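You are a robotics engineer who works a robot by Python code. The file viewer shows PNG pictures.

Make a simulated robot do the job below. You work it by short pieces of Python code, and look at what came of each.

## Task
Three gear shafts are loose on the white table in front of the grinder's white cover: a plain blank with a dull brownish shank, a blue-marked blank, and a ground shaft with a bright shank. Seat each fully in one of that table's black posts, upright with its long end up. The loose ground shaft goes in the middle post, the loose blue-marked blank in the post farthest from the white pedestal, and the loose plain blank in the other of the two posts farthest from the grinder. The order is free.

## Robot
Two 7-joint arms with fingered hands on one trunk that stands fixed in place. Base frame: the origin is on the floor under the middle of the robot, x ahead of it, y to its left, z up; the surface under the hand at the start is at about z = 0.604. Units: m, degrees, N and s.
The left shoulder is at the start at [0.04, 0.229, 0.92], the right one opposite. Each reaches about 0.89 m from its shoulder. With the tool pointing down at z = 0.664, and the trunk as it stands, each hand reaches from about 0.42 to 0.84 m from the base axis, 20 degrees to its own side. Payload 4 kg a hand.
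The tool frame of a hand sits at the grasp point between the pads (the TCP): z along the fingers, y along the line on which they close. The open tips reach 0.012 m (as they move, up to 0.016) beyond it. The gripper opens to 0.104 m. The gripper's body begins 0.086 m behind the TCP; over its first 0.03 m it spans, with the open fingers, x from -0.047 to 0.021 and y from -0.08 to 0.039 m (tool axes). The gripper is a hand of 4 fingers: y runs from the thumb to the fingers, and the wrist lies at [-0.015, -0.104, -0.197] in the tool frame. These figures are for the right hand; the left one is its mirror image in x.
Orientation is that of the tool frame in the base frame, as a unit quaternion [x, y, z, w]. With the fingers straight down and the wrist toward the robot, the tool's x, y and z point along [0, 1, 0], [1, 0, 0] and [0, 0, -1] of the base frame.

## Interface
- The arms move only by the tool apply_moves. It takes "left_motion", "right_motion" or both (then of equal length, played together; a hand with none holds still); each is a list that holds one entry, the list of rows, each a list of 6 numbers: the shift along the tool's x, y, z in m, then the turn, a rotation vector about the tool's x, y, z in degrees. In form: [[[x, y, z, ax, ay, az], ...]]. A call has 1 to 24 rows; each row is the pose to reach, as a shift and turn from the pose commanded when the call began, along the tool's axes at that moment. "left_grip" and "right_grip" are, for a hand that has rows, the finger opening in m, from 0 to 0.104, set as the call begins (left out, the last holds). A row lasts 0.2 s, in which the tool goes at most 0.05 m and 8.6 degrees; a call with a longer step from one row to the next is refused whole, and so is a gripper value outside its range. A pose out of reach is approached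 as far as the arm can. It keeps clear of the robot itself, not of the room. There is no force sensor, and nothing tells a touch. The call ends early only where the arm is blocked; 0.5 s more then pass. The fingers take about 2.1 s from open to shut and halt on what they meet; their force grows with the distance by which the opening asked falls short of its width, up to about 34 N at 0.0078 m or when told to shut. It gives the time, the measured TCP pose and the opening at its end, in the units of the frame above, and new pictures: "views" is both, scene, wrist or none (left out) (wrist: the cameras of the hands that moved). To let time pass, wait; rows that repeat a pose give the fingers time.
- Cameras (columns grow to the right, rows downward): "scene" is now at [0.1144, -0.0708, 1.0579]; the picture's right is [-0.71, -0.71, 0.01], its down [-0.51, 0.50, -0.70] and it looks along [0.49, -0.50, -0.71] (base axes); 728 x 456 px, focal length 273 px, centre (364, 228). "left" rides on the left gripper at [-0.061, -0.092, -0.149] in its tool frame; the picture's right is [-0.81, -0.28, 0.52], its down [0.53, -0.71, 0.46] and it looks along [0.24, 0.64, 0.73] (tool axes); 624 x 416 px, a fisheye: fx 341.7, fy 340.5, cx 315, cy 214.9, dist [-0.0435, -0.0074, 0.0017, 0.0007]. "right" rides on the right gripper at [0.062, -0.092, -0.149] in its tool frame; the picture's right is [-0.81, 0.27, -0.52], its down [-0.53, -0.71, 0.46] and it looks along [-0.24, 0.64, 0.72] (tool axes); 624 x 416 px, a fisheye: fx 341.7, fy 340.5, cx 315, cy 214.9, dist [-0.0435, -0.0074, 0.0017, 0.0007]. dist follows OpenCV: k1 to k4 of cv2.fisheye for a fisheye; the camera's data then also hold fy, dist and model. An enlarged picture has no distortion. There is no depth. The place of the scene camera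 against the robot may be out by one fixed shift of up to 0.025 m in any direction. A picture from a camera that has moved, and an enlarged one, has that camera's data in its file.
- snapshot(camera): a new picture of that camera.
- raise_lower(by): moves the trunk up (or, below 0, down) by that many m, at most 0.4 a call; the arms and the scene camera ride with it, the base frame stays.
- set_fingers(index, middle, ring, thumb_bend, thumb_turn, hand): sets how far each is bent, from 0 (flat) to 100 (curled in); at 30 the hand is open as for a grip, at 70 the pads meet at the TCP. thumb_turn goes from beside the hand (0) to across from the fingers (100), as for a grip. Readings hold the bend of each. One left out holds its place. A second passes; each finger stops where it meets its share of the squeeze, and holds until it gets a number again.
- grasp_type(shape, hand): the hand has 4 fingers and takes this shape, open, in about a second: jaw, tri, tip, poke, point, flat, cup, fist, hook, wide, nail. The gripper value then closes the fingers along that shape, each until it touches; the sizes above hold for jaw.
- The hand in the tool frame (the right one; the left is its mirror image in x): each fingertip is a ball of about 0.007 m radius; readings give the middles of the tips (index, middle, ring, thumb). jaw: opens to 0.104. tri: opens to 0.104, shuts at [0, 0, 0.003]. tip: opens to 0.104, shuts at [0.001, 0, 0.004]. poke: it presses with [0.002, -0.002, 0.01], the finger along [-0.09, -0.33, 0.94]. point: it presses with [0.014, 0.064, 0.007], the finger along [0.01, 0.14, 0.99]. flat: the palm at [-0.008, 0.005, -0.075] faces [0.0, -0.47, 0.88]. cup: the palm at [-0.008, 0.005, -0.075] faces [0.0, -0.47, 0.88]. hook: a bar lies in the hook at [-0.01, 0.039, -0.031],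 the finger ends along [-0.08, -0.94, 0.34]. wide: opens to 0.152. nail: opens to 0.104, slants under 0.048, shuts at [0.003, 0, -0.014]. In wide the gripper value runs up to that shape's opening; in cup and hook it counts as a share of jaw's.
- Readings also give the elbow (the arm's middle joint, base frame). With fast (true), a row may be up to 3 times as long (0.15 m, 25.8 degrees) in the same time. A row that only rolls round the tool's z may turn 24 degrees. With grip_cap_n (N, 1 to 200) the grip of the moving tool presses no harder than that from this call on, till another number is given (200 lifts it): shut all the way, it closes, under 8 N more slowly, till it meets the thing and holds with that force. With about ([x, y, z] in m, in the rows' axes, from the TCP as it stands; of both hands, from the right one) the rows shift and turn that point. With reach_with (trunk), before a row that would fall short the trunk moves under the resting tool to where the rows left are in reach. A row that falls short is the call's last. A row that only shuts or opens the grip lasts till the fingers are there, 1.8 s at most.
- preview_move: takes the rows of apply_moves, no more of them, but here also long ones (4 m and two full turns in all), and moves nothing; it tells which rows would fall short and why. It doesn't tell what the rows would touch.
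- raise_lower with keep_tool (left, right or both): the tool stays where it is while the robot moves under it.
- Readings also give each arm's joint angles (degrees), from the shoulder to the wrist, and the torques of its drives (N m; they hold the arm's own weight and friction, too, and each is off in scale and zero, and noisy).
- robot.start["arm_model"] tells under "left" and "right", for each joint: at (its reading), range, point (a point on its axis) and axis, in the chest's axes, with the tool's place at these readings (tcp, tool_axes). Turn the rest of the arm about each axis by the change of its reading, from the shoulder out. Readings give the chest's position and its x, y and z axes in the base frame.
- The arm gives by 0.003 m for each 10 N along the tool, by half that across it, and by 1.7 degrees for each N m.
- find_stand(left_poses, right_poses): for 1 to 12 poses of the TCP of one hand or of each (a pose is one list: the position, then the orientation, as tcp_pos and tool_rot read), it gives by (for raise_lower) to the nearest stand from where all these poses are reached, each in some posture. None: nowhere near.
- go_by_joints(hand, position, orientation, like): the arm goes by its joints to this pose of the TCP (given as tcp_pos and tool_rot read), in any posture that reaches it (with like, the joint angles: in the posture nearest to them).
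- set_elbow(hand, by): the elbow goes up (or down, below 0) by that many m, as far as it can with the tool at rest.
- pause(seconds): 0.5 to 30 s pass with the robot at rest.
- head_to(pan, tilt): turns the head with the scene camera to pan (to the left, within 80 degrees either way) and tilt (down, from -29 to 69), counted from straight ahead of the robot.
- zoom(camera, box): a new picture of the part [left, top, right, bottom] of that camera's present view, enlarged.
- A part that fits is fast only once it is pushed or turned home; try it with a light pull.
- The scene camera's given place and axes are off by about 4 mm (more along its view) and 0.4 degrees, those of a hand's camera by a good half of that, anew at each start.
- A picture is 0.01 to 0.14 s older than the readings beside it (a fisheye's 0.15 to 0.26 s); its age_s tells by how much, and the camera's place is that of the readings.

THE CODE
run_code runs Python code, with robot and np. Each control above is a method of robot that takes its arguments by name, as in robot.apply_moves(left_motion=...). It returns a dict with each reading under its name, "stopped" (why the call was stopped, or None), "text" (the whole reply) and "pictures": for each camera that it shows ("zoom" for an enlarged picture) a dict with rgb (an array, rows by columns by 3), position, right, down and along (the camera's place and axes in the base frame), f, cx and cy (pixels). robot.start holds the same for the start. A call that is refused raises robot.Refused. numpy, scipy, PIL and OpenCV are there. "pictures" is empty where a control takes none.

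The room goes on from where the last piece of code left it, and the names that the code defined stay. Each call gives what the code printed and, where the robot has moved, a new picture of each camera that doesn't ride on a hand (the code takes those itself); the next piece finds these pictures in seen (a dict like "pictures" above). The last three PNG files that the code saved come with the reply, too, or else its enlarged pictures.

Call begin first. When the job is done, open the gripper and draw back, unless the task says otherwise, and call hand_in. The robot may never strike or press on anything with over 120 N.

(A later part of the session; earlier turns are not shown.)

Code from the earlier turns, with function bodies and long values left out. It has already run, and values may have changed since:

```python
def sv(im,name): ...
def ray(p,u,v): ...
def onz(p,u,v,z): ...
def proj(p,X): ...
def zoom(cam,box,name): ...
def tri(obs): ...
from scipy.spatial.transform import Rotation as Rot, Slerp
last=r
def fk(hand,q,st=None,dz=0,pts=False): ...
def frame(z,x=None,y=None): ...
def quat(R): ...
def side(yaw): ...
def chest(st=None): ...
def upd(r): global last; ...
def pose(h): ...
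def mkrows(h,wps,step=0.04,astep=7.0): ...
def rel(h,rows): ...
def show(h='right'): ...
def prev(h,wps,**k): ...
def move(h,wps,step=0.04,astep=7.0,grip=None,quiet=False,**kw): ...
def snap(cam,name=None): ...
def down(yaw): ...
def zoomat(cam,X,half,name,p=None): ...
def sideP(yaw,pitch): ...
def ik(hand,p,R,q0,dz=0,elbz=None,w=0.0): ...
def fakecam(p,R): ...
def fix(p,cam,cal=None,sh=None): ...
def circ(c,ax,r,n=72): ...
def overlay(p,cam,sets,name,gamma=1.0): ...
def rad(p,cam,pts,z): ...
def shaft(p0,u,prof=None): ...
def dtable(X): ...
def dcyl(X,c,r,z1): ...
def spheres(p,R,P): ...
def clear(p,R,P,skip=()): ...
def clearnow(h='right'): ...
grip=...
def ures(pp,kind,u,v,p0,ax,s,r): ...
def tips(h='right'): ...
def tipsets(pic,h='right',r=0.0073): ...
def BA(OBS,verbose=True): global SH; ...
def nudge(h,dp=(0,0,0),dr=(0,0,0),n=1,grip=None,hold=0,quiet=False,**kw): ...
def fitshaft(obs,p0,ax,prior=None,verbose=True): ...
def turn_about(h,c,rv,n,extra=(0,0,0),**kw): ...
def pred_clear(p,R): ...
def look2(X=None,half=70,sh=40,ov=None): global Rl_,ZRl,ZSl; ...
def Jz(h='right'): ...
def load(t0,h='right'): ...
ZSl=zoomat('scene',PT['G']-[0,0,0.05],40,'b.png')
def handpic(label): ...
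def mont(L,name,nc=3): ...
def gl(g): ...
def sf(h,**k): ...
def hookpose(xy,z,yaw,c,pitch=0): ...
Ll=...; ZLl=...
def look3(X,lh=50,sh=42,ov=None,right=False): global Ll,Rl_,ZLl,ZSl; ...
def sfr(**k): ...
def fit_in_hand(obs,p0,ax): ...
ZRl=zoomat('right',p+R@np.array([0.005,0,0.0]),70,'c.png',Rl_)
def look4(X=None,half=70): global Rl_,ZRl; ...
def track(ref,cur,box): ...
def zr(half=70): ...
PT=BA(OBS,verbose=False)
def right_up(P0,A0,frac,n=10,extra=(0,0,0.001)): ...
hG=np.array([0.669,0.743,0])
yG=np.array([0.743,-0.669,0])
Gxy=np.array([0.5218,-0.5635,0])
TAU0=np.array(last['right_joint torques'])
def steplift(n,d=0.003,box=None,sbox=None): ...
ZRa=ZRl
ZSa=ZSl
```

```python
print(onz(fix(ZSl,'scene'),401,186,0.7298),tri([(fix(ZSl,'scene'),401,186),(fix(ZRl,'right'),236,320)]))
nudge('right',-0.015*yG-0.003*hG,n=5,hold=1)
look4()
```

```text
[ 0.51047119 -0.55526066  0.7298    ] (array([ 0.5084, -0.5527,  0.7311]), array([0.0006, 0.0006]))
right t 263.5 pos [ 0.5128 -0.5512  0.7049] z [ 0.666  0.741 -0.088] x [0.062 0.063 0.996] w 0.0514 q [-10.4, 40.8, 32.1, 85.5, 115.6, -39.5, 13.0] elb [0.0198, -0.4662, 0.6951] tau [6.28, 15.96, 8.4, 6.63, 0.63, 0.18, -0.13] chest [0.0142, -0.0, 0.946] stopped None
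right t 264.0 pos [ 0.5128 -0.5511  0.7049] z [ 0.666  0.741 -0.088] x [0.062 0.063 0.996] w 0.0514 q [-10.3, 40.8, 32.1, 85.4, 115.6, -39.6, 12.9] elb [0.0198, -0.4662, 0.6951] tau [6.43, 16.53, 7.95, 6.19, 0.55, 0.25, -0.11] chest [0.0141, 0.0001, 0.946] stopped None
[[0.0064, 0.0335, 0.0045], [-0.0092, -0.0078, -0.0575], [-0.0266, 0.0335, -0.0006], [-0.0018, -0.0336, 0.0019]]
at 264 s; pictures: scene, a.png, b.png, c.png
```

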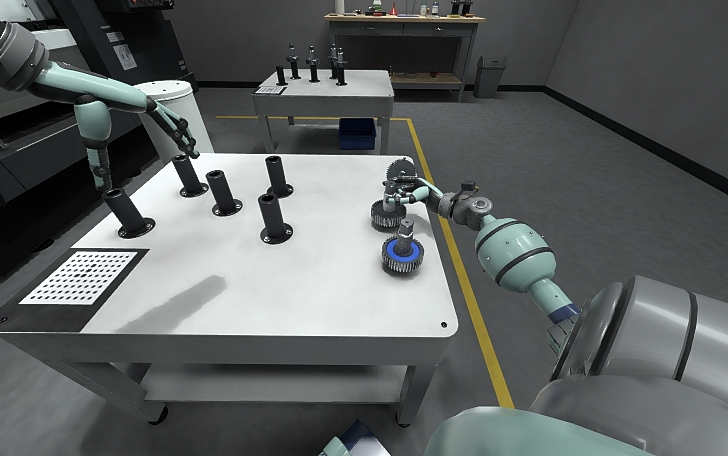

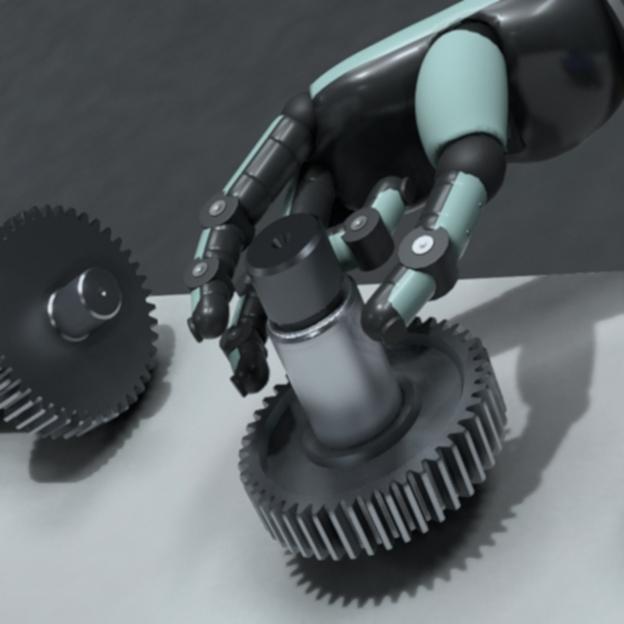

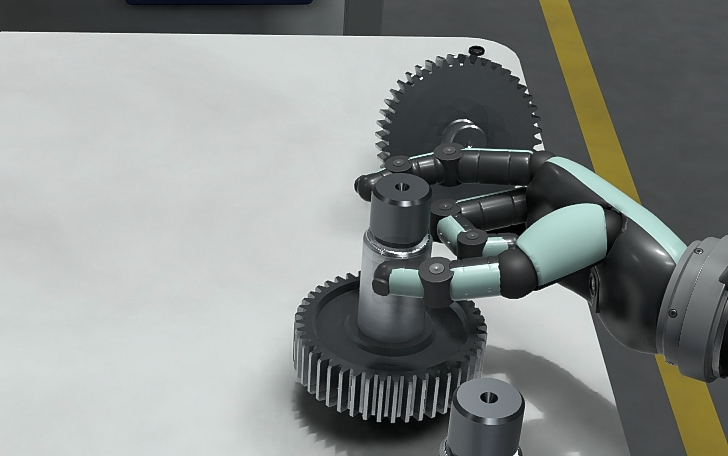

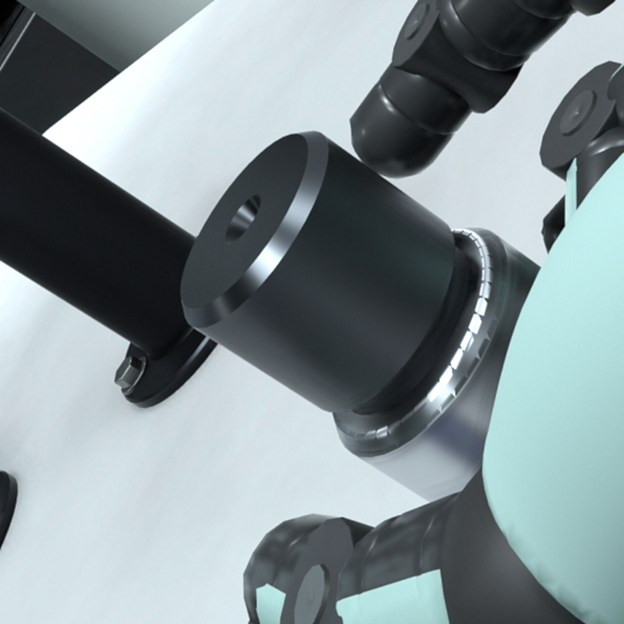

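```python
Gxy=np.array([0.5092,-0.5545,0])
p,R=pose('right')
move('right',[(p-0.006*hG+[0,0,0.02],R),(p-0.01*hG+[0,0,0.10],sideP(48,18))],step=0.012,astep=4)
upd(robot.grasp_type(shape='tip',hand='right')); upd(robot.pause(seconds=1.5)); print(last['right_bend'],last['right_fingertips'])
grip('right',0.015,3); upd(robot.pause(seconds=0.7)); print(last['right_bend'],last['right_fingertips'])
p,R=pose('right')
look3(p+[0,0,-0.0],lh=35,sh=38)
```

```text
right t 266.2 pos [ 0.507  -0.5597  0.8065] z [ 0.639  0.704 -0.311] x [0.213 0.227 0.95 ] w 0.0514 q [-27.1, 60.7, 41.2, 97.6, 104.3, -34.2, 39.5] elb [-0.0106, -0.5388, 0.8012] tau [5.52, 16.66, 10.8, 3.69, 0.37, 0.63, -0.16] chest [0.0125, -0.0004, 0.9443] stopped None
  err [ 0.0009 -0.0012  0.0016] 0.43
[30.0, 93.0, 95.0, 33.0, 98.0] [[-0.0004, 0.0584, 0.0013], [-0.009, -0.0042, -0.0466], [-0.025, -0.0069, -0.055], [-0.0003, -0.0595, 0.002]]
w 0.0128 [65.0, 93.0, 95.0, 65.0, 100.0] [[0.0008, 0.0134, 0.0041], [-0.009, -0.0042, -0.0466], [-0.0249, -0.0073, -0.0559], [-0.0001, -0.0147, 0.003]] None
[64.0, 93.0, 95.0, 65.0, 100.0] [[0.0015, 0.0137, 0.0037], [-0.009, -0.0042, -0.0466], [-0.0249, -0.0073, -0.0559], [-0.0001, -0.0147, 0.003]]
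at 272 s; pictures: scene, a.png, b.png
```

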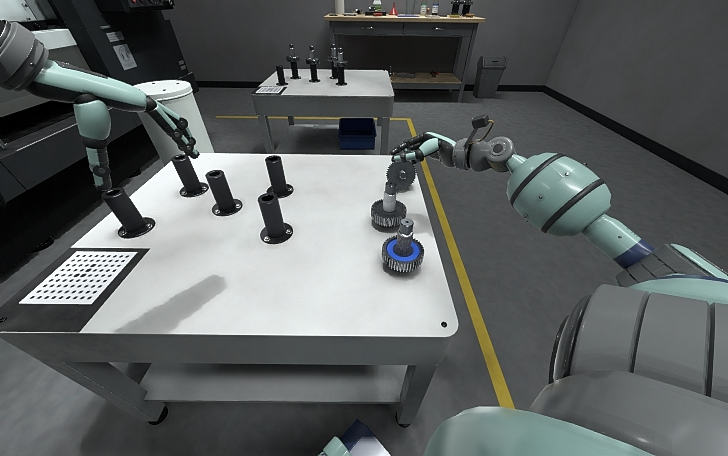

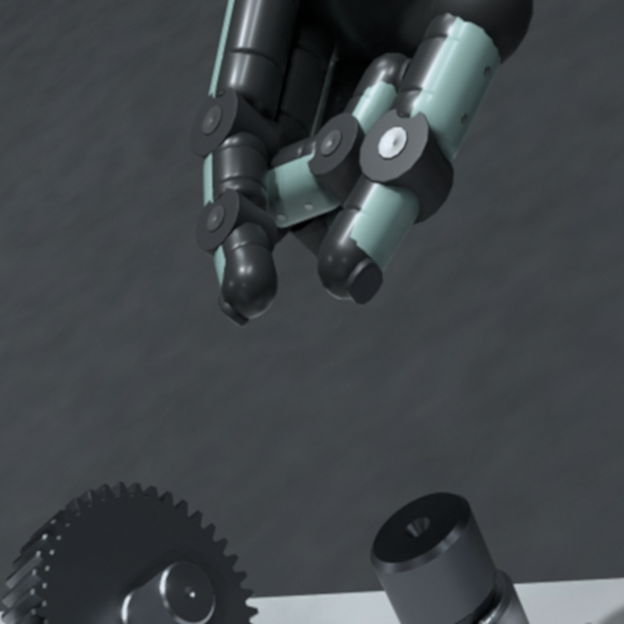

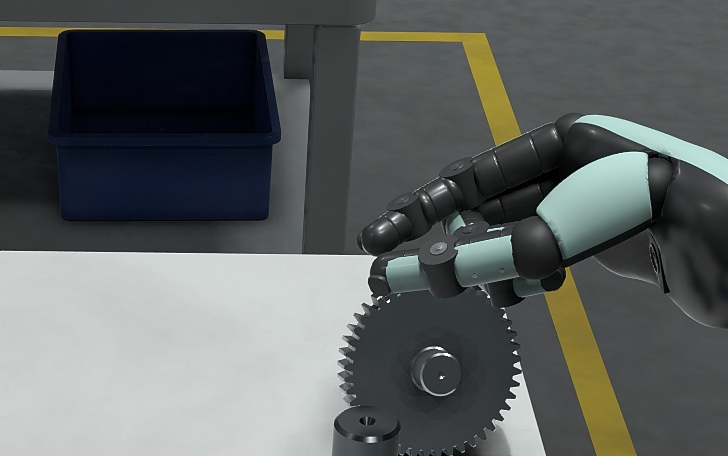

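```python
grip('right',0.07,2)
def gpose(xy,z,yaw,h,y=0.0,pitch=18):
    a=np.radians(yaw); hv=np.array([np.cos(a),np.sin(a),0]); yv=np.array([np.sin(a),-np.cos(a),0])
    return np.array([xy[0],xy[1],z])-h*hv-y*yv,sideP(yaw,pitch)
def relhy(xy):
    p,R=pose('right'); hv=R[:,2]*[1,1,0]; hv/=np.linalg.norm(hv); yv=np.array([hv[1],-hv[0],0]); d=np.array([xy[0],xy[1],p[2]])-p
    return d@hv,d@yv,hv,yv
move('right',[gpose(Gxy,0.75,48,0.008)],step=0.015,quiet=True)
move('right',[gpose(Gxy,0.688,48,0.008)],step=0.01); clearnow()
h_,y_,hG,yG=relhy(Gxy); print(h_,y_)
nudge('right',(h_+0.004)*hG+y_*yG+[0,0,0.685-pose('right')[0][2]],n=5,hold=1,grip=0.045)
look4(); overlay(ZSl,'scene',shaft([*Gxy[:2],0.603],[0,0,1]),'b.png'); print(relhy(Gxy)[:2])
```

```text
w 0.0723 [43.0, 93.0, 95.0, 42.0, 100.0] [[-0.0002, 0.0417, 0.0041], [-0.009, -0.0042, -0.0466], [-0.0249, -0.0073, -0.0559], [-0.0002, -0.0442, 0.0031]] None
right t 276.8 pos [ 0.5043 -0.5597  0.6862] z [ 0.639  0.705 -0.307] x [0.201 0.232 0.952] w 0.0724 q [-17.2, 48.5, 30.1, 88.2, 109.2, -35.2, 17.4] elb [0.0008, -0.4985, 0.7318] tau [5.07, 16.91, 9.65, 5.89, 0.35, 0.46, -0.07] chest [0.0126, -0.0005, 0.9448] stopped None
  err [ 0.0005  0.0007 -0.0018] 0.37
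clear {'table': (0.062, 'hand'), 'blue': (0.079, 'hand')}
0.007143548792966952 0.00014039459569503834
right t 278.5 pos [ 0.5118 -0.5518  0.6867] z [ 0.637  0.707 -0.308] x [0.203 0.231 0.952] w 0.0437 q [-16.6, 48.8, 28.5, 88.9, 108.1, -33.7, 18.8] elb [0.0029, -0.4968, 0.7303] tau [5.23, 16.66, 9.73, 5.41, 0.45, 0.41, -0.11] chest [0.0125, -0.0005, 0.9448] stopped None
right t 279.0 pos [ 0.5117 -0.5518  0.6866] z [ 0.637  0.707 -0.308] x [0.203 0.231 0.952] w 0.0445 q [-16.6, 48.8, 28.5, 88.9, 108.1, -33.7, 18.8] elb [0.0035, -0.4973, 0.7307] tau [5.53, 16.28, 9.65, 5.67, 0.4, 0.36, -0.03] chest [0.0125, -0.0004, 0.9448] stopped None
[[0.0001, 0.0292, 0.0039], [-0.009, -0.0042, -0.0466], [-0.024, -0.0068, -0.0546], [0.0005, -0.0301, 0.0031]]
(np.float64(-0.003679356106190365), np.float64(-4.8359526881013905e-05))
at 279 s; pictures: scene, a.png, c.png, b.png
```

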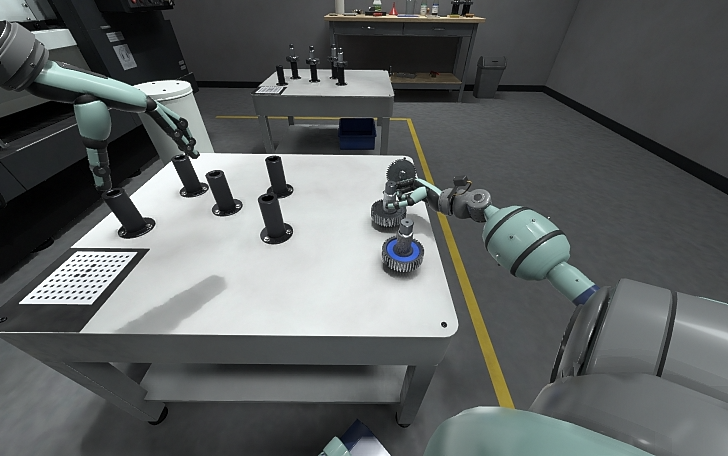

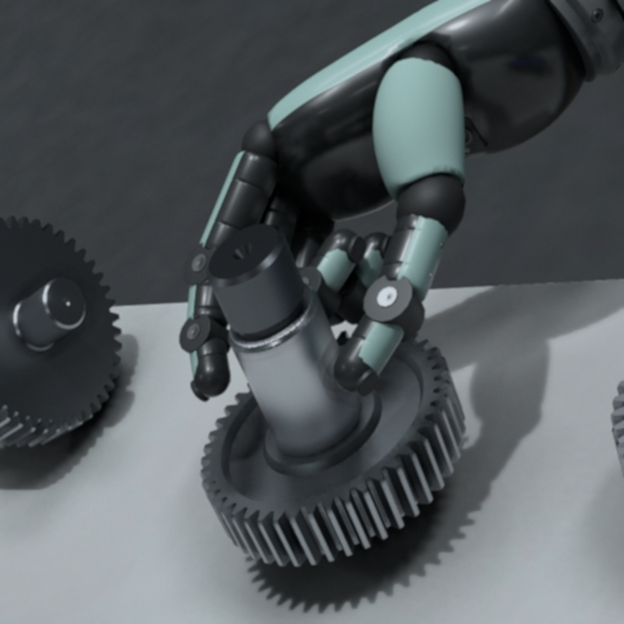

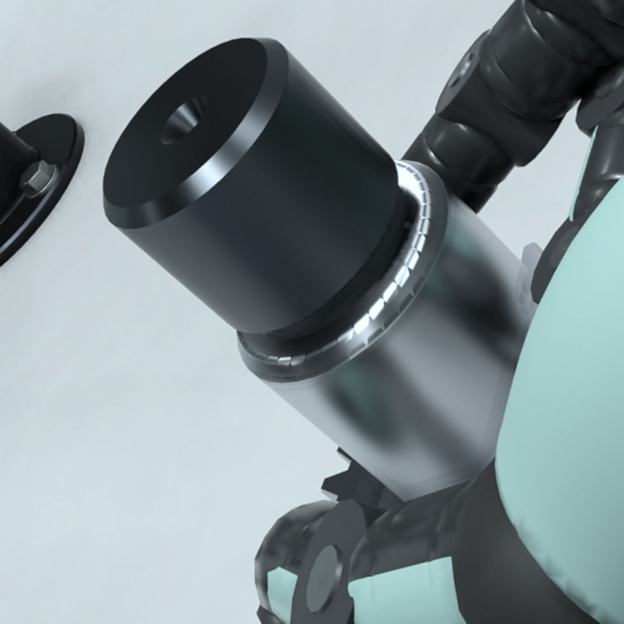

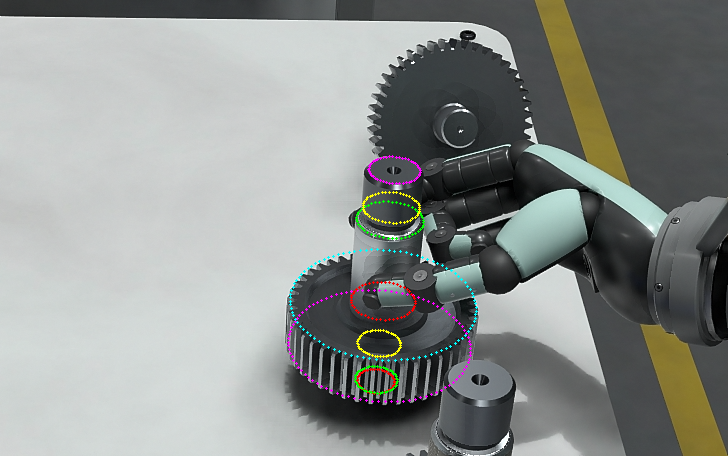

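```python
nudge('right',0.0015*hG+[0,0,-0.002],n=2,hold=1)
TAU0=np.array(last['right_joint torques'])
grip('right',0.0,3); upd(robot.pause(seconds=1.0))
look4(); ZRa=ZRl; ZSa=ZSl
sv(np.hstack([ZRl['rgb'][:456],ZSl['rgb']]),'d.png')
def findbox(Z,cam,X,h=40):
    u,v=proj(fix(Z,cam),X)[0]; H,W=Z['rgb'].shape[:2]; u=int(np.clip(u,h,W-h)); v=int(np.clip(v,h,H-h)); return (u-h,v-h,u+h,v+h)
if last['right_gripper_width']>0.012:
    steplift(4,box=findbox(ZRa,'right',Gxy+[0,0,0.7298],50),sbox=(300,345,400,402))
    look4()
```

```text
right t 279.7 pos [ 0.5115 -0.5503  0.6835] z [ 0.637  0.707 -0.308] x [0.203 0.231 0.952] w 0.0445 q [-16.2, 48.6, 28.0, 88.7, 108.0, -33.6, 18.7] elb [0.0055, -0.4975, 0.7317] tau [6.19, 16.19, 9.37, 5.46, 0.37, 0.46, -0.14] chest [0.0125, -0.0005, 0.9448] stopped None
w 0.0203 [70.0, 100.0, 100.0, 61.0, 100.0] [[0.0019, 0.0097, 0.0018], [-0.0088, -0.0002, -0.0578], [-0.0246, -0.0061, -0.0631], [0.0022, -0.0144, -0.0001]] None
right t 283.2 pos [ 0.5121 -0.549   0.682 ] z [ 0.639  0.708 -0.303] x [0.2   0.227 0.953] w 0.0191 q [-15.9, 48.3, 28.0, 88.5, 108.2, -33.7, 18.3] elb [0.0075, -0.498, 0.7293] tau [6.25, 17.55, 12.07, 5.78, 0.56, 0.59, 0.02] chest [0.0129, -0.0006, 0.9448] stopped None
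[[0.0016, 0.0091, 0.0007], [-0.0096, 0.0002, -0.0588], [-0.0254, -0.0046, -0.0654], [0.0019, -0.0147, 0.0011]]
dtau [3.63 2.89 5.54 2.58 0.93 0.55 0.29] Jz [0.46  0.307 0.405 0.306 0.137 0.098 0.036] Fz 9.7
    [0.5142, -0.5486, 0.683] [70.0, 100.0, 100.0, 61.0, 100.0] hand px (7, 9, 1.0) scene px (0, 0, 0.91)
dtau [8.09 6.14 9.21 5.73 1.87 0.97 0.61] Jz [0.459 0.305 0.411 0.3   0.135 0.098 0.036] Fz 19.4
    [0.5135, -0.5498, 0.6843] [70.0, 100.0, 100.0, 62.0, 100.0] hand px (12, 16, 1.0) scene px (4, -2, 0.73)
dtau [6.96 5.65 9.65 5.48 1.84 1.   0.58] Jz [0.459 0.305 0.416 0.295 0.133 0.103 0.036] Fz 18.4
    [0.5129, -0.5512, 0.6903] [70.0, 100.0, 100.0, 62.0, 100.0] hand px (-3, 23, 1.0) scene px (7, -12, 0.74)
dtau [7.65 5.29 9.88 5.13 1.76 1.1  0.6 ] Jz [0.458 0.302 0.42  0.29  0.131 0.107 0.036] Fz 18.8
    [0.5123, -0.5492, 0.6972] [70.0, 100.0, 100.0, 62.0, 100.0] hand px (8, 29, 1.0) scene px (5, -18, 0.72)
right t 289.9 pos [ 0.5123 -0.5492  0.6971] z [ 0.638  0.707 -0.306] x [0.207 0.225 0.952] w 0.0185 q [-18.2, 50.6, 28.7, 90.6, 108.4, -32.3, 21.3] elb [0.0005, -0.5031, 0.7379] tau [13.54, 21.76, 19.61, 10.65, 2.18, 1.54, 0.47] chest [0.0136, 0.0, 0.9453] stopped None
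[[0.0015, 0.0097, 0.0014], [-0.0084, -0.0006, -0.0596], [-0.025, -0.0038, -0.0648], [0.0009, -0.0152, 0.0013]]
at 290 s; pictures: scene, a.png, b.png, c.png
```

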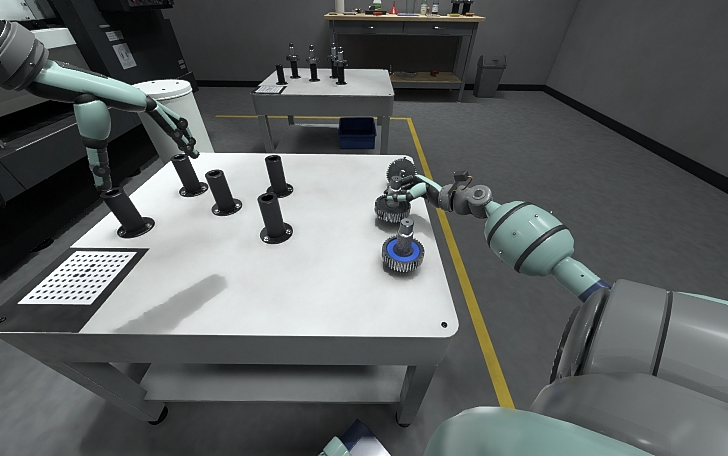

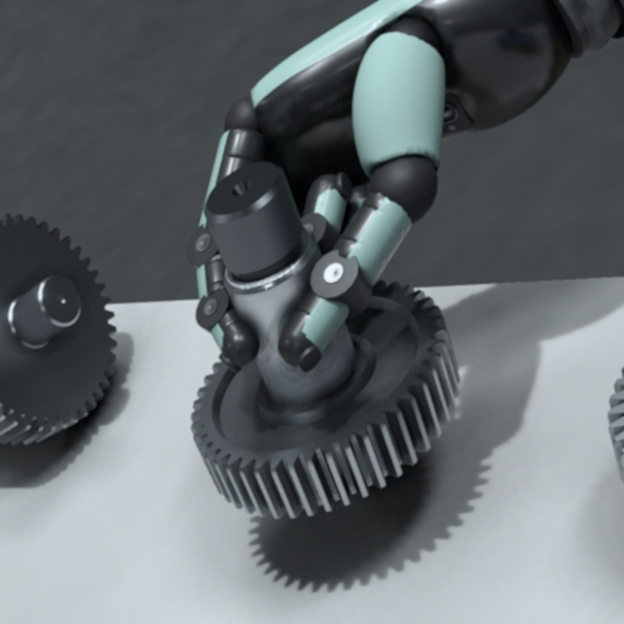

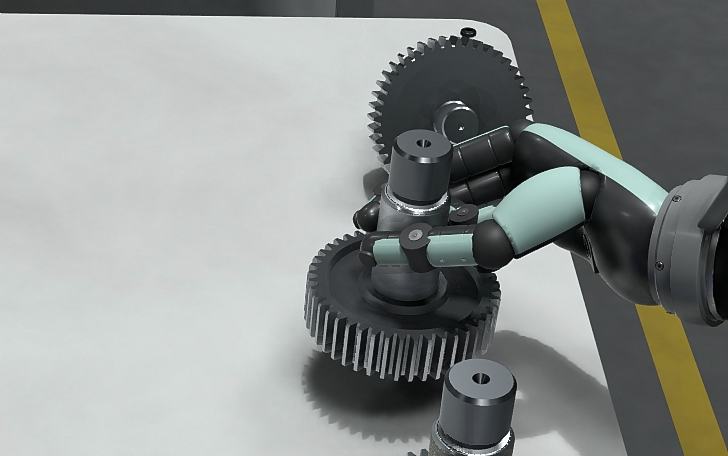

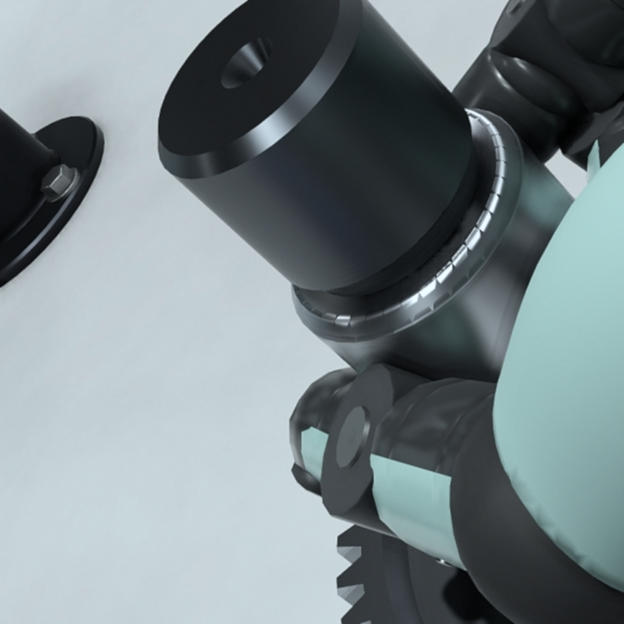

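```python
BOX=[250,190,400,340]
def zfix(name='t.png'): return zoom('right',BOX,name)
Za=zfix('a.png'); t0=last['time_s']
p,R=pose('right')
Ptop=tri([(fix(ZRl,'right'),246,62),(fix(ZSl,'scene'),424,144)]); print(Ptop)
TB=findbox(Za,'right',Ptop[0],45); print(TB)
for dt in (1,2,4,8):
    upd(robot.pause(seconds=dt)); Z=zfix('b.png'); print(last['time_s']-t0,track(Za,Z,TB),last['right_gripper_width'],last['right_fingertips'],last['right_joint torques'])
    if last['right_joint torques'][2]<16: break
```

```text
(array([ 0.4988, -0.5615,  0.7449]), array([0.0003, 0.0003]))
(111, 72, 201, 162)
1.0 (0, 0, 1.0) 0.0185 [[0.0015, 0.0097, 0.0014], [-0.0084, -0.0006, -0.0596], [-0.025, -0.0038, -0.0648], [0.0009, -0.0152, 0.0013]] [13.69, 21.79, 19.31, 10.59, 2.19, 1.54, 0.48]
3.0 (4, -5, 0.93) 0.0179 [[0.0011, 0.0095, 0.0017], [-0.0088, -0.0003, -0.06], [-0.025, -0.0038, -0.0648], [0.0009, -0.0152, 0.0013]] [13.68, 22.03, 19.27, 10.77, 2.16, 1.54, 0.45]
7.0 (4, -5, 0.93) 0.0179 [[0.0011, 0.0095, 0.0017], [-0.0088, -0.0003, -0.06], [-0.025, -0.0038, -0.0648], [0.0009, -0.0152, 0.0013]] [13.19, 21.56, 19.16, 10.68, 2.15, 1.52, 0.5]
15.0 (4, -4, 0.99) 0.0174 [[0.0025, 0.009, 0.0024], [-0.009, -0.0004, -0.0602], [-0.025, -0.0038, -0.0648], [0.0009, -0.0152, 0.0013]] [13.69, 21.66, 19.24, 10.19, 2.15, 1.56, 0.5]
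at 305 s; pictures: scene, a.png, b.png
```

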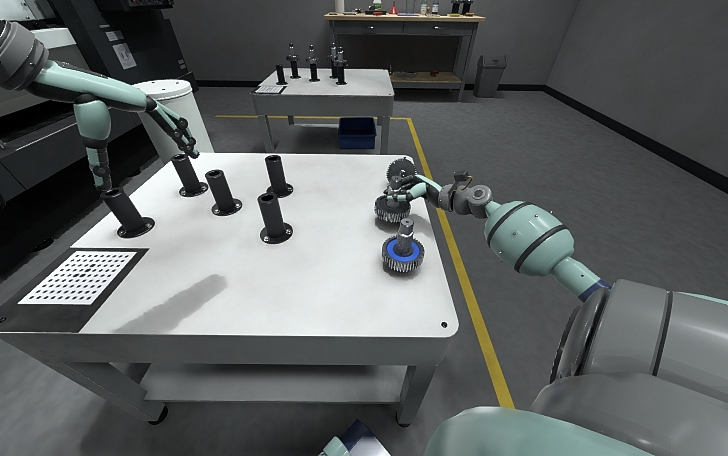

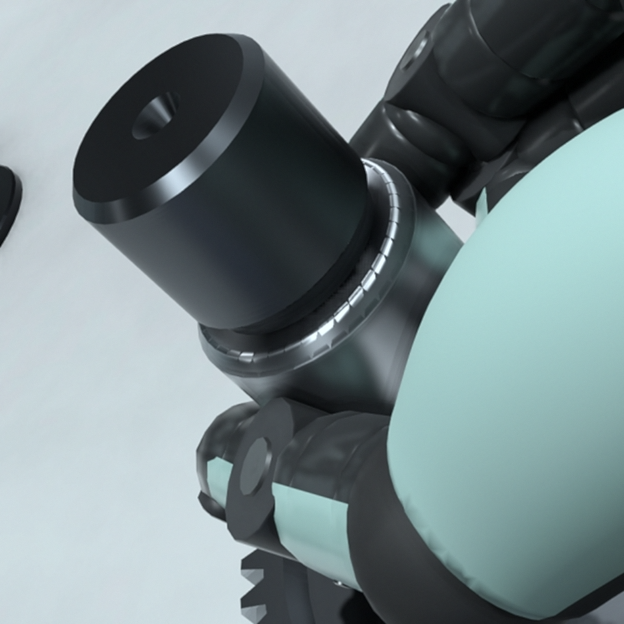

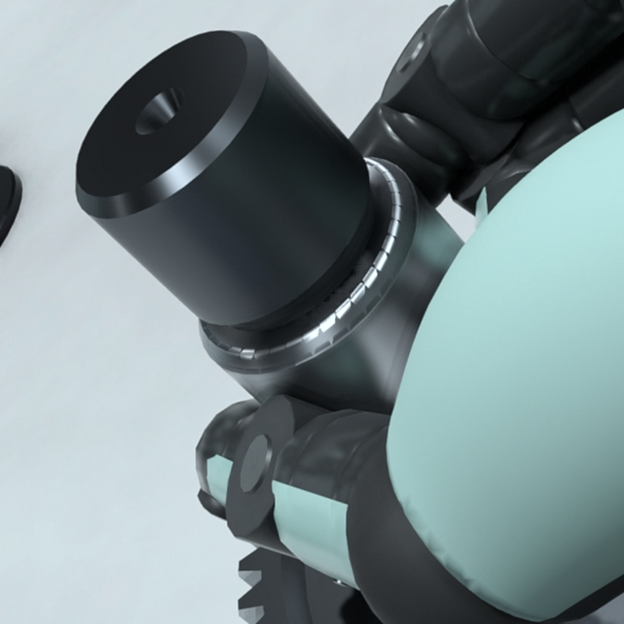

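```python
def sideL(yaw,pitch=0):
    a=np.radians(yaw);b=np.radians(pitch)
    return frame([np.cos(a)*np.cos(b),np.sin(a)*np.cos(b),-np.sin(b)],x=[-np.cos(a)*np.sin(b),-np.sin(a)*np.sin(b),-np.cos(b)])
p_,R_=pose('left'); CTL=R_.T@(Ll['position']-p_); CRL=R_.T@np.stack([Ll['right'],Ll['down'],Ll['along']],1)
def fakeL(p,R):
    d=dict(Ll); A=R@CRL; d.update(position=np.array(p)+R@CTL,right=A[:,0],down=A[:,1],along=A[:,2]); return d
LP=(np.array([0.77,-0.05,0.765]),sideL(-80,0))
c=fakeL(*LP); print(c['position'],proj(c,[PT['M'],PT['C'],PT['D']]))
w=[([0.62,0.0,0.93],down(-60)),([0.72,-0.02,0.88],sideL(-70,10)),LP]
t=prev('left',w)
q,e,ea,PP=ik('left',*LP,last['left_joint angles'],elbz=0.85,w=0.03); print(q.round(0),e,ea,PP[3],PP[5])
```

```text
[0.65330933 0.08108916 0.82689846] [[363.02366757 303.45828245]
 [412.74730077 353.03758814]
 [425.92089289 453.55723183]]
preview: every row is in reach
left fingertips at the last pose, as now bent (base frame): [[0.827, -0.042, 0.772], [0.828, -0.043, 0.755], [0.828, -0.039, 0.739], [0.71, -0.061, 0.765]]
[ 61.  13. -62.  52. 164. -10. -19.] 4.250219260590348e-05 0.025135424565894005 [0.35717088 0.27791742 0.7861906 ] [0.6329643  0.12602373 0.75018284]
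at 305 s; pictures: scene
```

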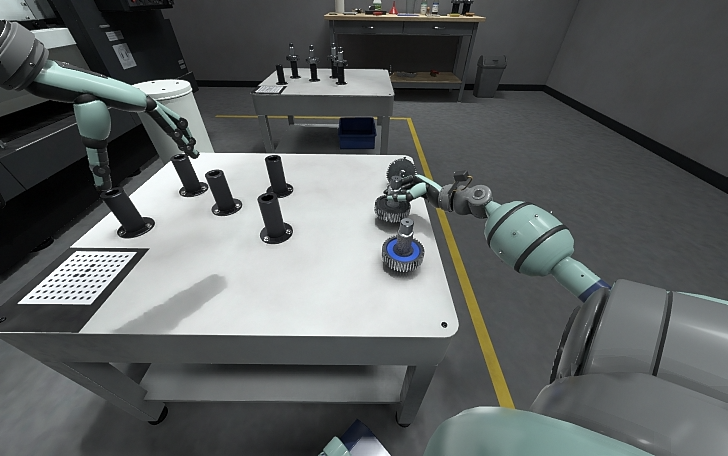

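```python
upd(robot.grasp_type(shape='fist',hand='left'))
move('left',w[:2],step=0.025,astep=5)
print(last['left_elbow']); 
move('left',w[2:],step=0.02,astep=4)
def chk():
    Z=zfix('t.png'); print('slip',track(Za,Z,TB),last['right_gripper_width'],last['right_fingertips'][0],last['right_fingertips'][3],last['right_joint torques']); return Z
upd(robot.pause(seconds=0.5)); chk(); show()
Ll=snap('left','a.png'); ZLM=zoomat('left',PT['M'],40,'b.png',Ll)
overlay(ZLM,'left',[(circ(PT['M'],[0,0,1],0.0144),(255,0,0)),(circ(PT['M'],[0,0,1],0.0225),(0,255,0))],'c.png')
```

```text
left t 313.7 pos [ 0.7198 -0.0193  0.8783] z [ 0.335 -0.926 -0.175] x [-0.063  0.163 -0.985] w 0.0 q [54.9, 18.5, -41.7, 89.3, 30.0, -38.3, 102.1] elb [0.3214, 0.3209, 0.773] tau [22.41, -1.48, 3.43, 4.61, -0.58, 0.74, -0.06] chest [0.0136, 0.0, 0.9451] stopped None
  err [-0.0002  0.0007 -0.0017] 0.24
[0.3214, 0.3209, 0.773]
left t 316.1 pos [ 0.7686 -0.051   0.7663] z [ 0.164 -0.986  0.004] x [ 0.007 -0.002 -1.   ] w 0.0 q [73.6, 15.3, -92.5, 51.9, 62.4, 17.0, 107.7] elb [0.3664, 0.2919, 0.846] tau [26.33, -1.74, 3.73, 1.34, -0.23, 0.82, -0.14] chest [0.0148, -0.001, 0.9419] stopped None
  err [-0.0014 -0.001   0.0013] 0.69
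slip (6, -7, 0.98) 0.0174 [0.0025, 0.009, 0.0024] [0.0011, -0.0136, 0.0015] [13.58, 21.53, 19.5, 10.41, 2.12, 1.59, 0.48]
right t 316.6 pos [ 0.5126 -0.5489  0.6964] z [ 0.638  0.705 -0.308] x [0.205 0.23  0.951] w 0.0174 q [-18.3, 50.9, 28.7, 90.8, 108.1, -32.0, 21.7] elb [-0.0006, -0.5067, 0.7368] tau [13.58, 21.53, 19.5, 10.41, 2.12, 1.59, 0.48] chest [0.0148, -0.001, 0.9419] stopped None
at 317 s; pictures: scene, a.png, b.png, c.png
```

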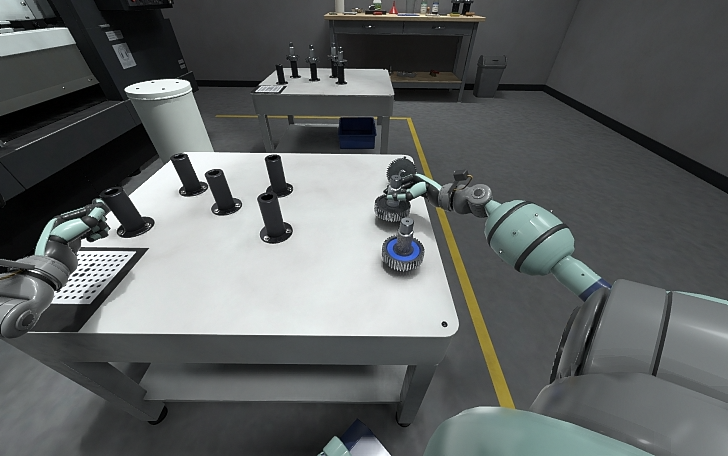

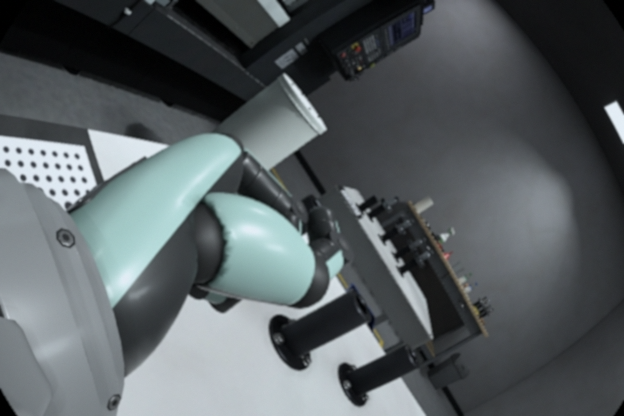

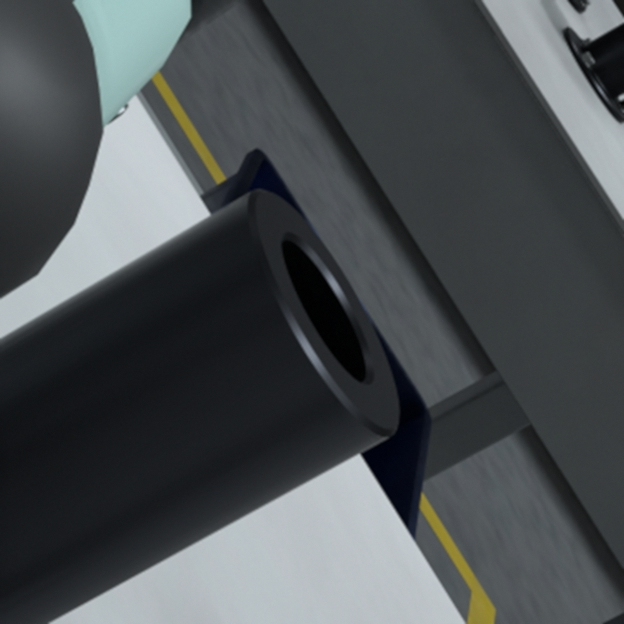

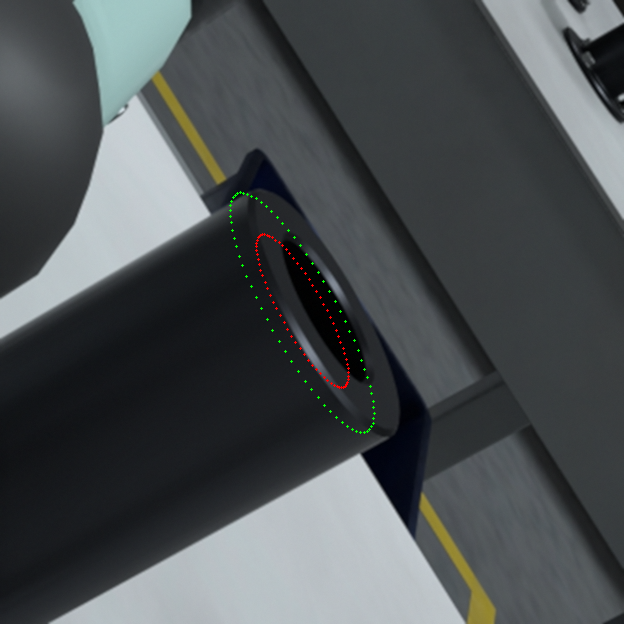

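```python
def glide(h,pb,Rb=None,n=None,vmax=0.02,amax=4.0,quiet=False,test=False,**kw):
    pa,Ra=pose(h); pb=np.array(pb,float); Rb=Ra if Rb is None else Rb
    dr=Rot.from_matrix(Ra.T@Rb).as_rotvec(); D=np.linalg.norm(pb-pa); A=np.degrees(np.linalg.norm(dr))
    if n is None: n=int(np.clip(np.ceil(1.57*max(D/vmax,A/amax)),4,24))
    ss=(1-np.cos(np.pi*np.arange(1,n+1)/n))/2
    rows=rel(h,[(pa+(pb-pa)*s,Ra@Rot.from_rotvec(dr*s).as_matrix()) for s in ss])
    t=robot.preview_move(**{h+'_motion':[rows]})['text']
    if 'every row' not in t: print('NOT MOVED:',t[:400]); return False
    if test: return True
    upd(robot.apply_moves(**{h+'_motion':[rows]},**kw))
    if not quiet: show(h)
    if last['stopped']: print('STOPPED',last['stopped']); return False
    return True
p,R=pose('right')
glide('right',p+[0,0,0.02],n=6); upd(robot.pause(seconds=0.5)); chk()
p,R=pose('right')
prev('right',[(np.array([p[0],p[1],0.84]),R),(np.array([0.70,-0.43,0.845]),sideP(35,18)),(np.array([0.896,-0.254,0.83]),sideP(28,18)),(np.array([0.896,-0.254,0.775]),sideP(28,18))])
```

```text
right t 318.1 pos [ 0.5122 -0.5495  0.7142] z [ 0.638  0.705 -0.308] x [0.205 0.23  0.951] w 0.0174 q [-20.2, 52.8, 30.4, 92.9, 107.0, -31.6, 25.6] elb [-0.0003, -0.5139, 0.7524] tau [13.88, 22.09, 19.66, 9.89, 2.14, 1.67, 0.45] chest [0.0147, -0.001, 0.9419] stopped None
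slip (7, -10, 0.97) 0.0174 [0.0025, 0.009, 0.0024] [0.0011, -0.0136, 0.0015] [13.99, 21.42, 19.94, 10.05, 2.02, 1.77, 0.42]
preview: every row is in reach
right fingertips at the last pose, as now bent (base frame): [[0.903, -0.262, 0.779], [0.844, -0.283, 0.787], [0.833, -0.284, 0.774], [0.891, -0.242, 0.779]]
at 319 s; pictures: scene, t.png
```

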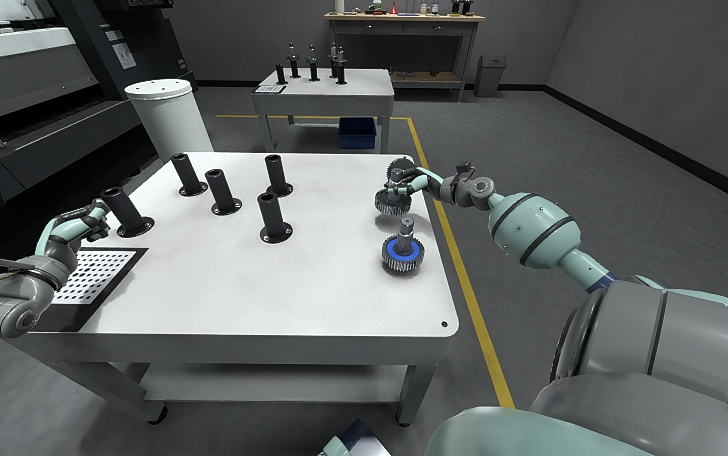

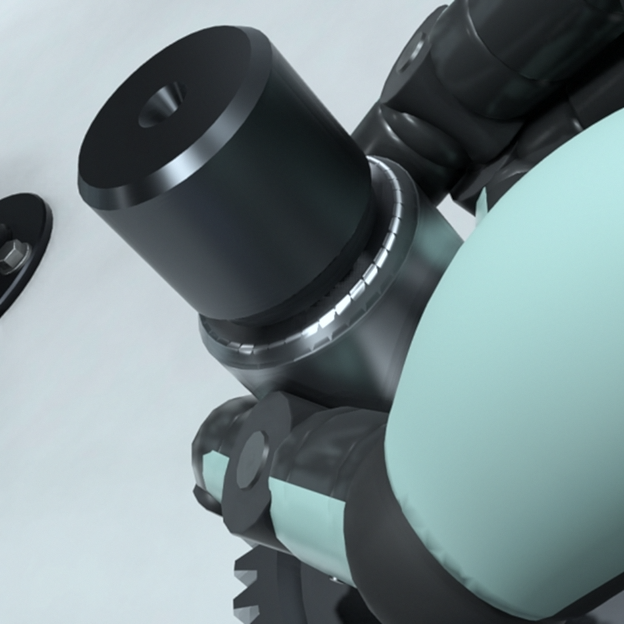

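```python
ok=glide('right',[0.53,-0.54,0.835],sideP(45,18),vmax=0.015); clearnow(); upd(robot.pause(seconds=0.5)); chk()
if ok and last['right_joint torques'][2]>14:
    ok=glide('right',[0.70,-0.43,0.845],sideP(35,18),vmax=0.018); clearnow(); upd(robot.pause(seconds=0.5)); chk()
```

```text
right t 321.5 pos [ 0.5293 -0.5402  0.8348] z [ 0.669  0.675 -0.312] x [0.221 0.221 0.95 ] w 0.0174 q [-29.8, 66.3, 41.3, 102.1, 93.6, -28.5, 56.6] elb [0.0004, -0.5539, 0.8287] tau [14.65, 20.19, 22.86, 5.36, 1.18, 2.7, 0.43] chest [0.0138, -0.0021, 0.9431] stopped None
clear {'table': (0.211, 'hand')}
slip (8, -11, 0.94) 0.0174 [0.0035, 0.009, 0.0022] [0.0011, -0.0136, 0.0015] [13.96, 21.39, 22.97, 5.68, 1.07, 2.75, 0.45]
right t 326.6 pos [ 0.7001 -0.4312  0.8468] z [ 0.781  0.546 -0.304] x [0.247 0.178 0.953] w 0.0181 q [33.6, 55.4, -16.1, 96.2, 32.8, -40.6, 106.4] elb [0.1753, -0.5056, 0.7931] tau [26.83, 15.1, 20.91, 9.25, -0.94, 2.67, 0.51] chest [0.0137, -0.0016, 0.9438] stopped None
clear {'table': (0.123, 'upper'), 'blue': (0.051, 'fore')}
slip (75, 85, 0.88) 0.0181 [0.002, 0.0072, 0.001] [0.0017, -0.0145, 0.0013] [26.23, 14.96, 20.74, 9.33, -0.77, 2.59, 0.53]
at 327 s; pictures: scene, t.png
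```

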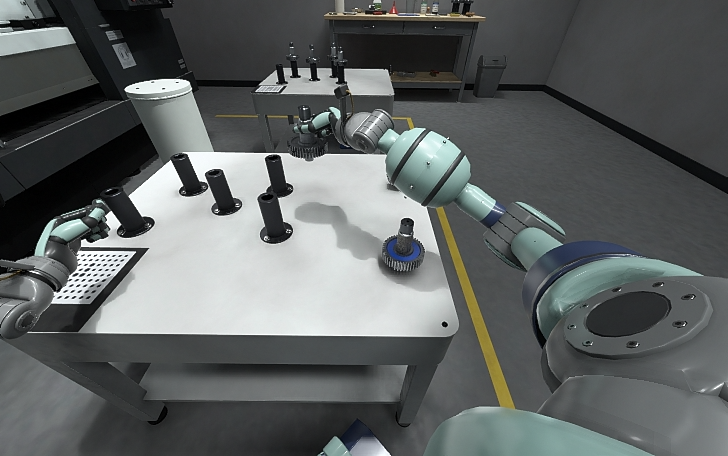

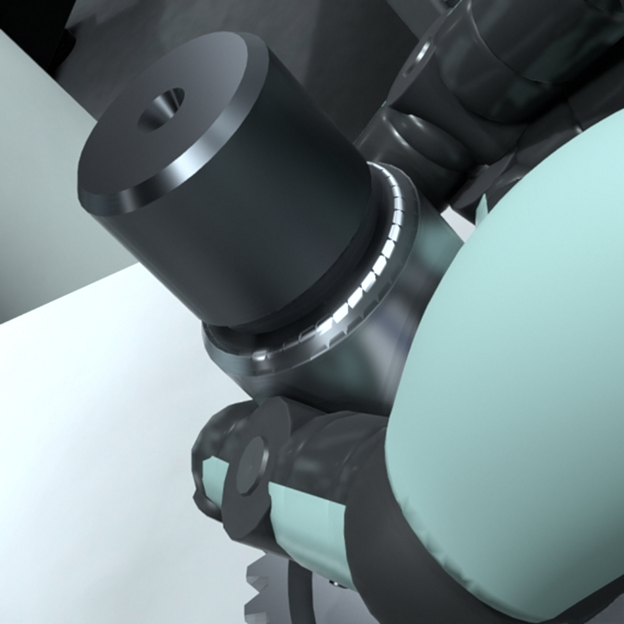

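```python
upd(robot.set_elbow(hand='right',by=0.07)); show(); clearnow()
ok=glide('right',[0.80,-0.335,0.84],sideP(30,18),vmax=0.015); clearnow(); upd(robot.pause(seconds=0.5)); Z=zfix('a.png'); print(last['right_fingertips'])
```

```text
right t 328.4 pos [ 0.7002 -0.4322  0.8474] z [ 0.781  0.546 -0.304] x [0.247 0.178 0.953] w 0.0181 q [47.8, 67.8, -42.8, 96.2, 27.2, -32.5, 128.8] elb [0.1676, -0.538, 0.8638] tau [26.41, 13.15, 24.36, 4.53, -1.23, 2.07, 0.42] chest [0.0145, -0.0013, 0.9468] stopped None
clear {'table': (0.201, 'upper')}
right t 331.8 pos [ 0.8023 -0.3327  0.8396] z [ 0.824  0.474 -0.31 ] x [0.271 0.15  0.951] w 0.0178 q [59.2, 42.8, -46.5, 80.7, 13.1, -44.6, 129.2] elb [0.2813, -0.4484, 0.8261] tau [34.81, 5.88, 20.04, 8.29, -1.97, 1.99, 0.48] chest [0.0143, -0.0011, 0.9425] stopped None
clear {'table': (0.14, 'upper'), 'blue': (0.041, 'upper')}
[[0.002, 0.0072, 0.001], [-0.0087, -0.0014, -0.0612], [-0.025, -0.0038, -0.0648], [0.0008, -0.0151, 0.0007]]
at 332 s; pictures: scene, a.png
```

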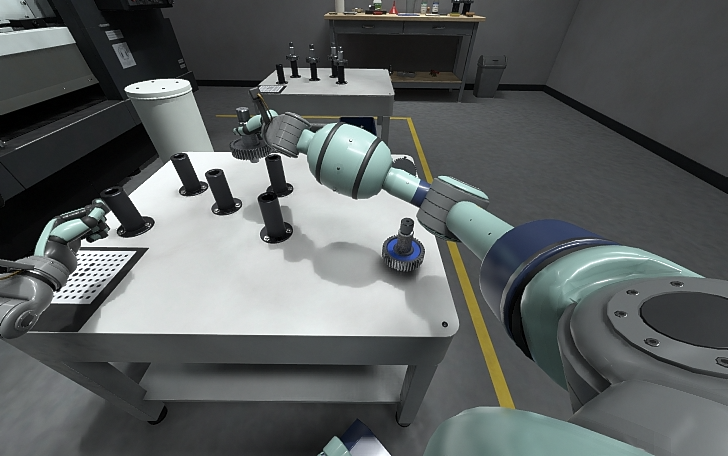

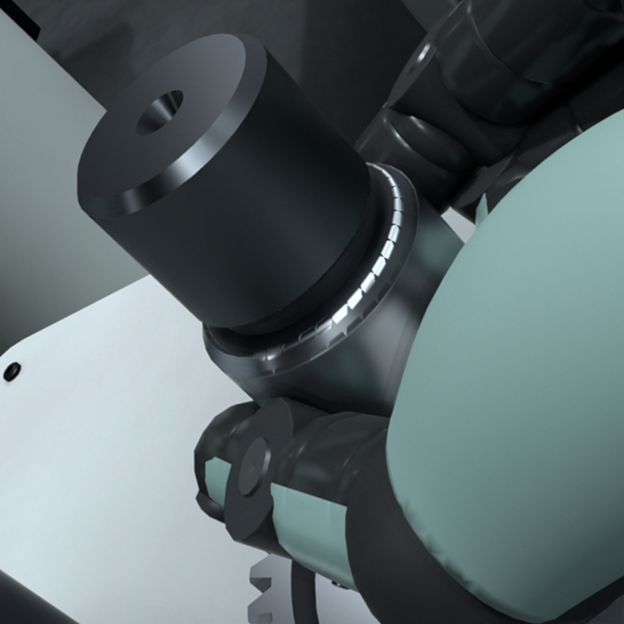

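```python
tp,tR=gpose(PT['M'],0.825,28,-0.013)
ok=glide('right',tp,tR,vmax=0.012); clearnow(); upd(robot.pause(seconds=0.7))
def lookpost(P,lh=55,sh=38,dz=0.035):
    global Ll,ZLl,ZSl,ZRl
    upd(robot.pause(seconds=0.5))
    Ll=snap('left'); ZLl=zoomat('left',P+[0,0,dz],lh,'a.png',Ll); ZSl=zoomat('scene',P+[0,0,dz],sh,'b.png'); ZRl=zfix('c.png')
upd(robot.head_to(pan=-15,tilt=25))
lookpost(PT['M'],lh=60,dz=0.05); show()
```

```text
right t 336.9 pos [ 0.8942 -0.2569  0.8257] z [ 0.839  0.444 -0.313] x [0.275 0.15  0.95 ] w 0.0177 q [69.0, 20.6, -48.5, 49.7, 2.1, -37.1, 130.1] elb [0.3589, -0.328, 0.8439] tau [41.24, 1.72, 12.34, 11.29, -1.52, 2.01, 0.43] chest [0.0157, 0.0, 0.9426] stopped None
clear {'table': (0.159, 'upper')}
right t 339.5 pos [ 0.8943 -0.2566  0.8259] z [ 0.839  0.444 -0.313] x [0.275 0.15  0.95 ] w 0.0174 q [69.0, 20.5, -48.5, 49.6, 2.1, -37.1, 130.1] elb [0.3554, -0.3297, 0.8447] tau [40.71, 2.28, 12.63, 11.28, -1.57, 1.92, 0.44] chest [0.0157, 0.0, 0.9426] stopped None
at 339 s; pictures: scene, a.png, b.png, c.png
```

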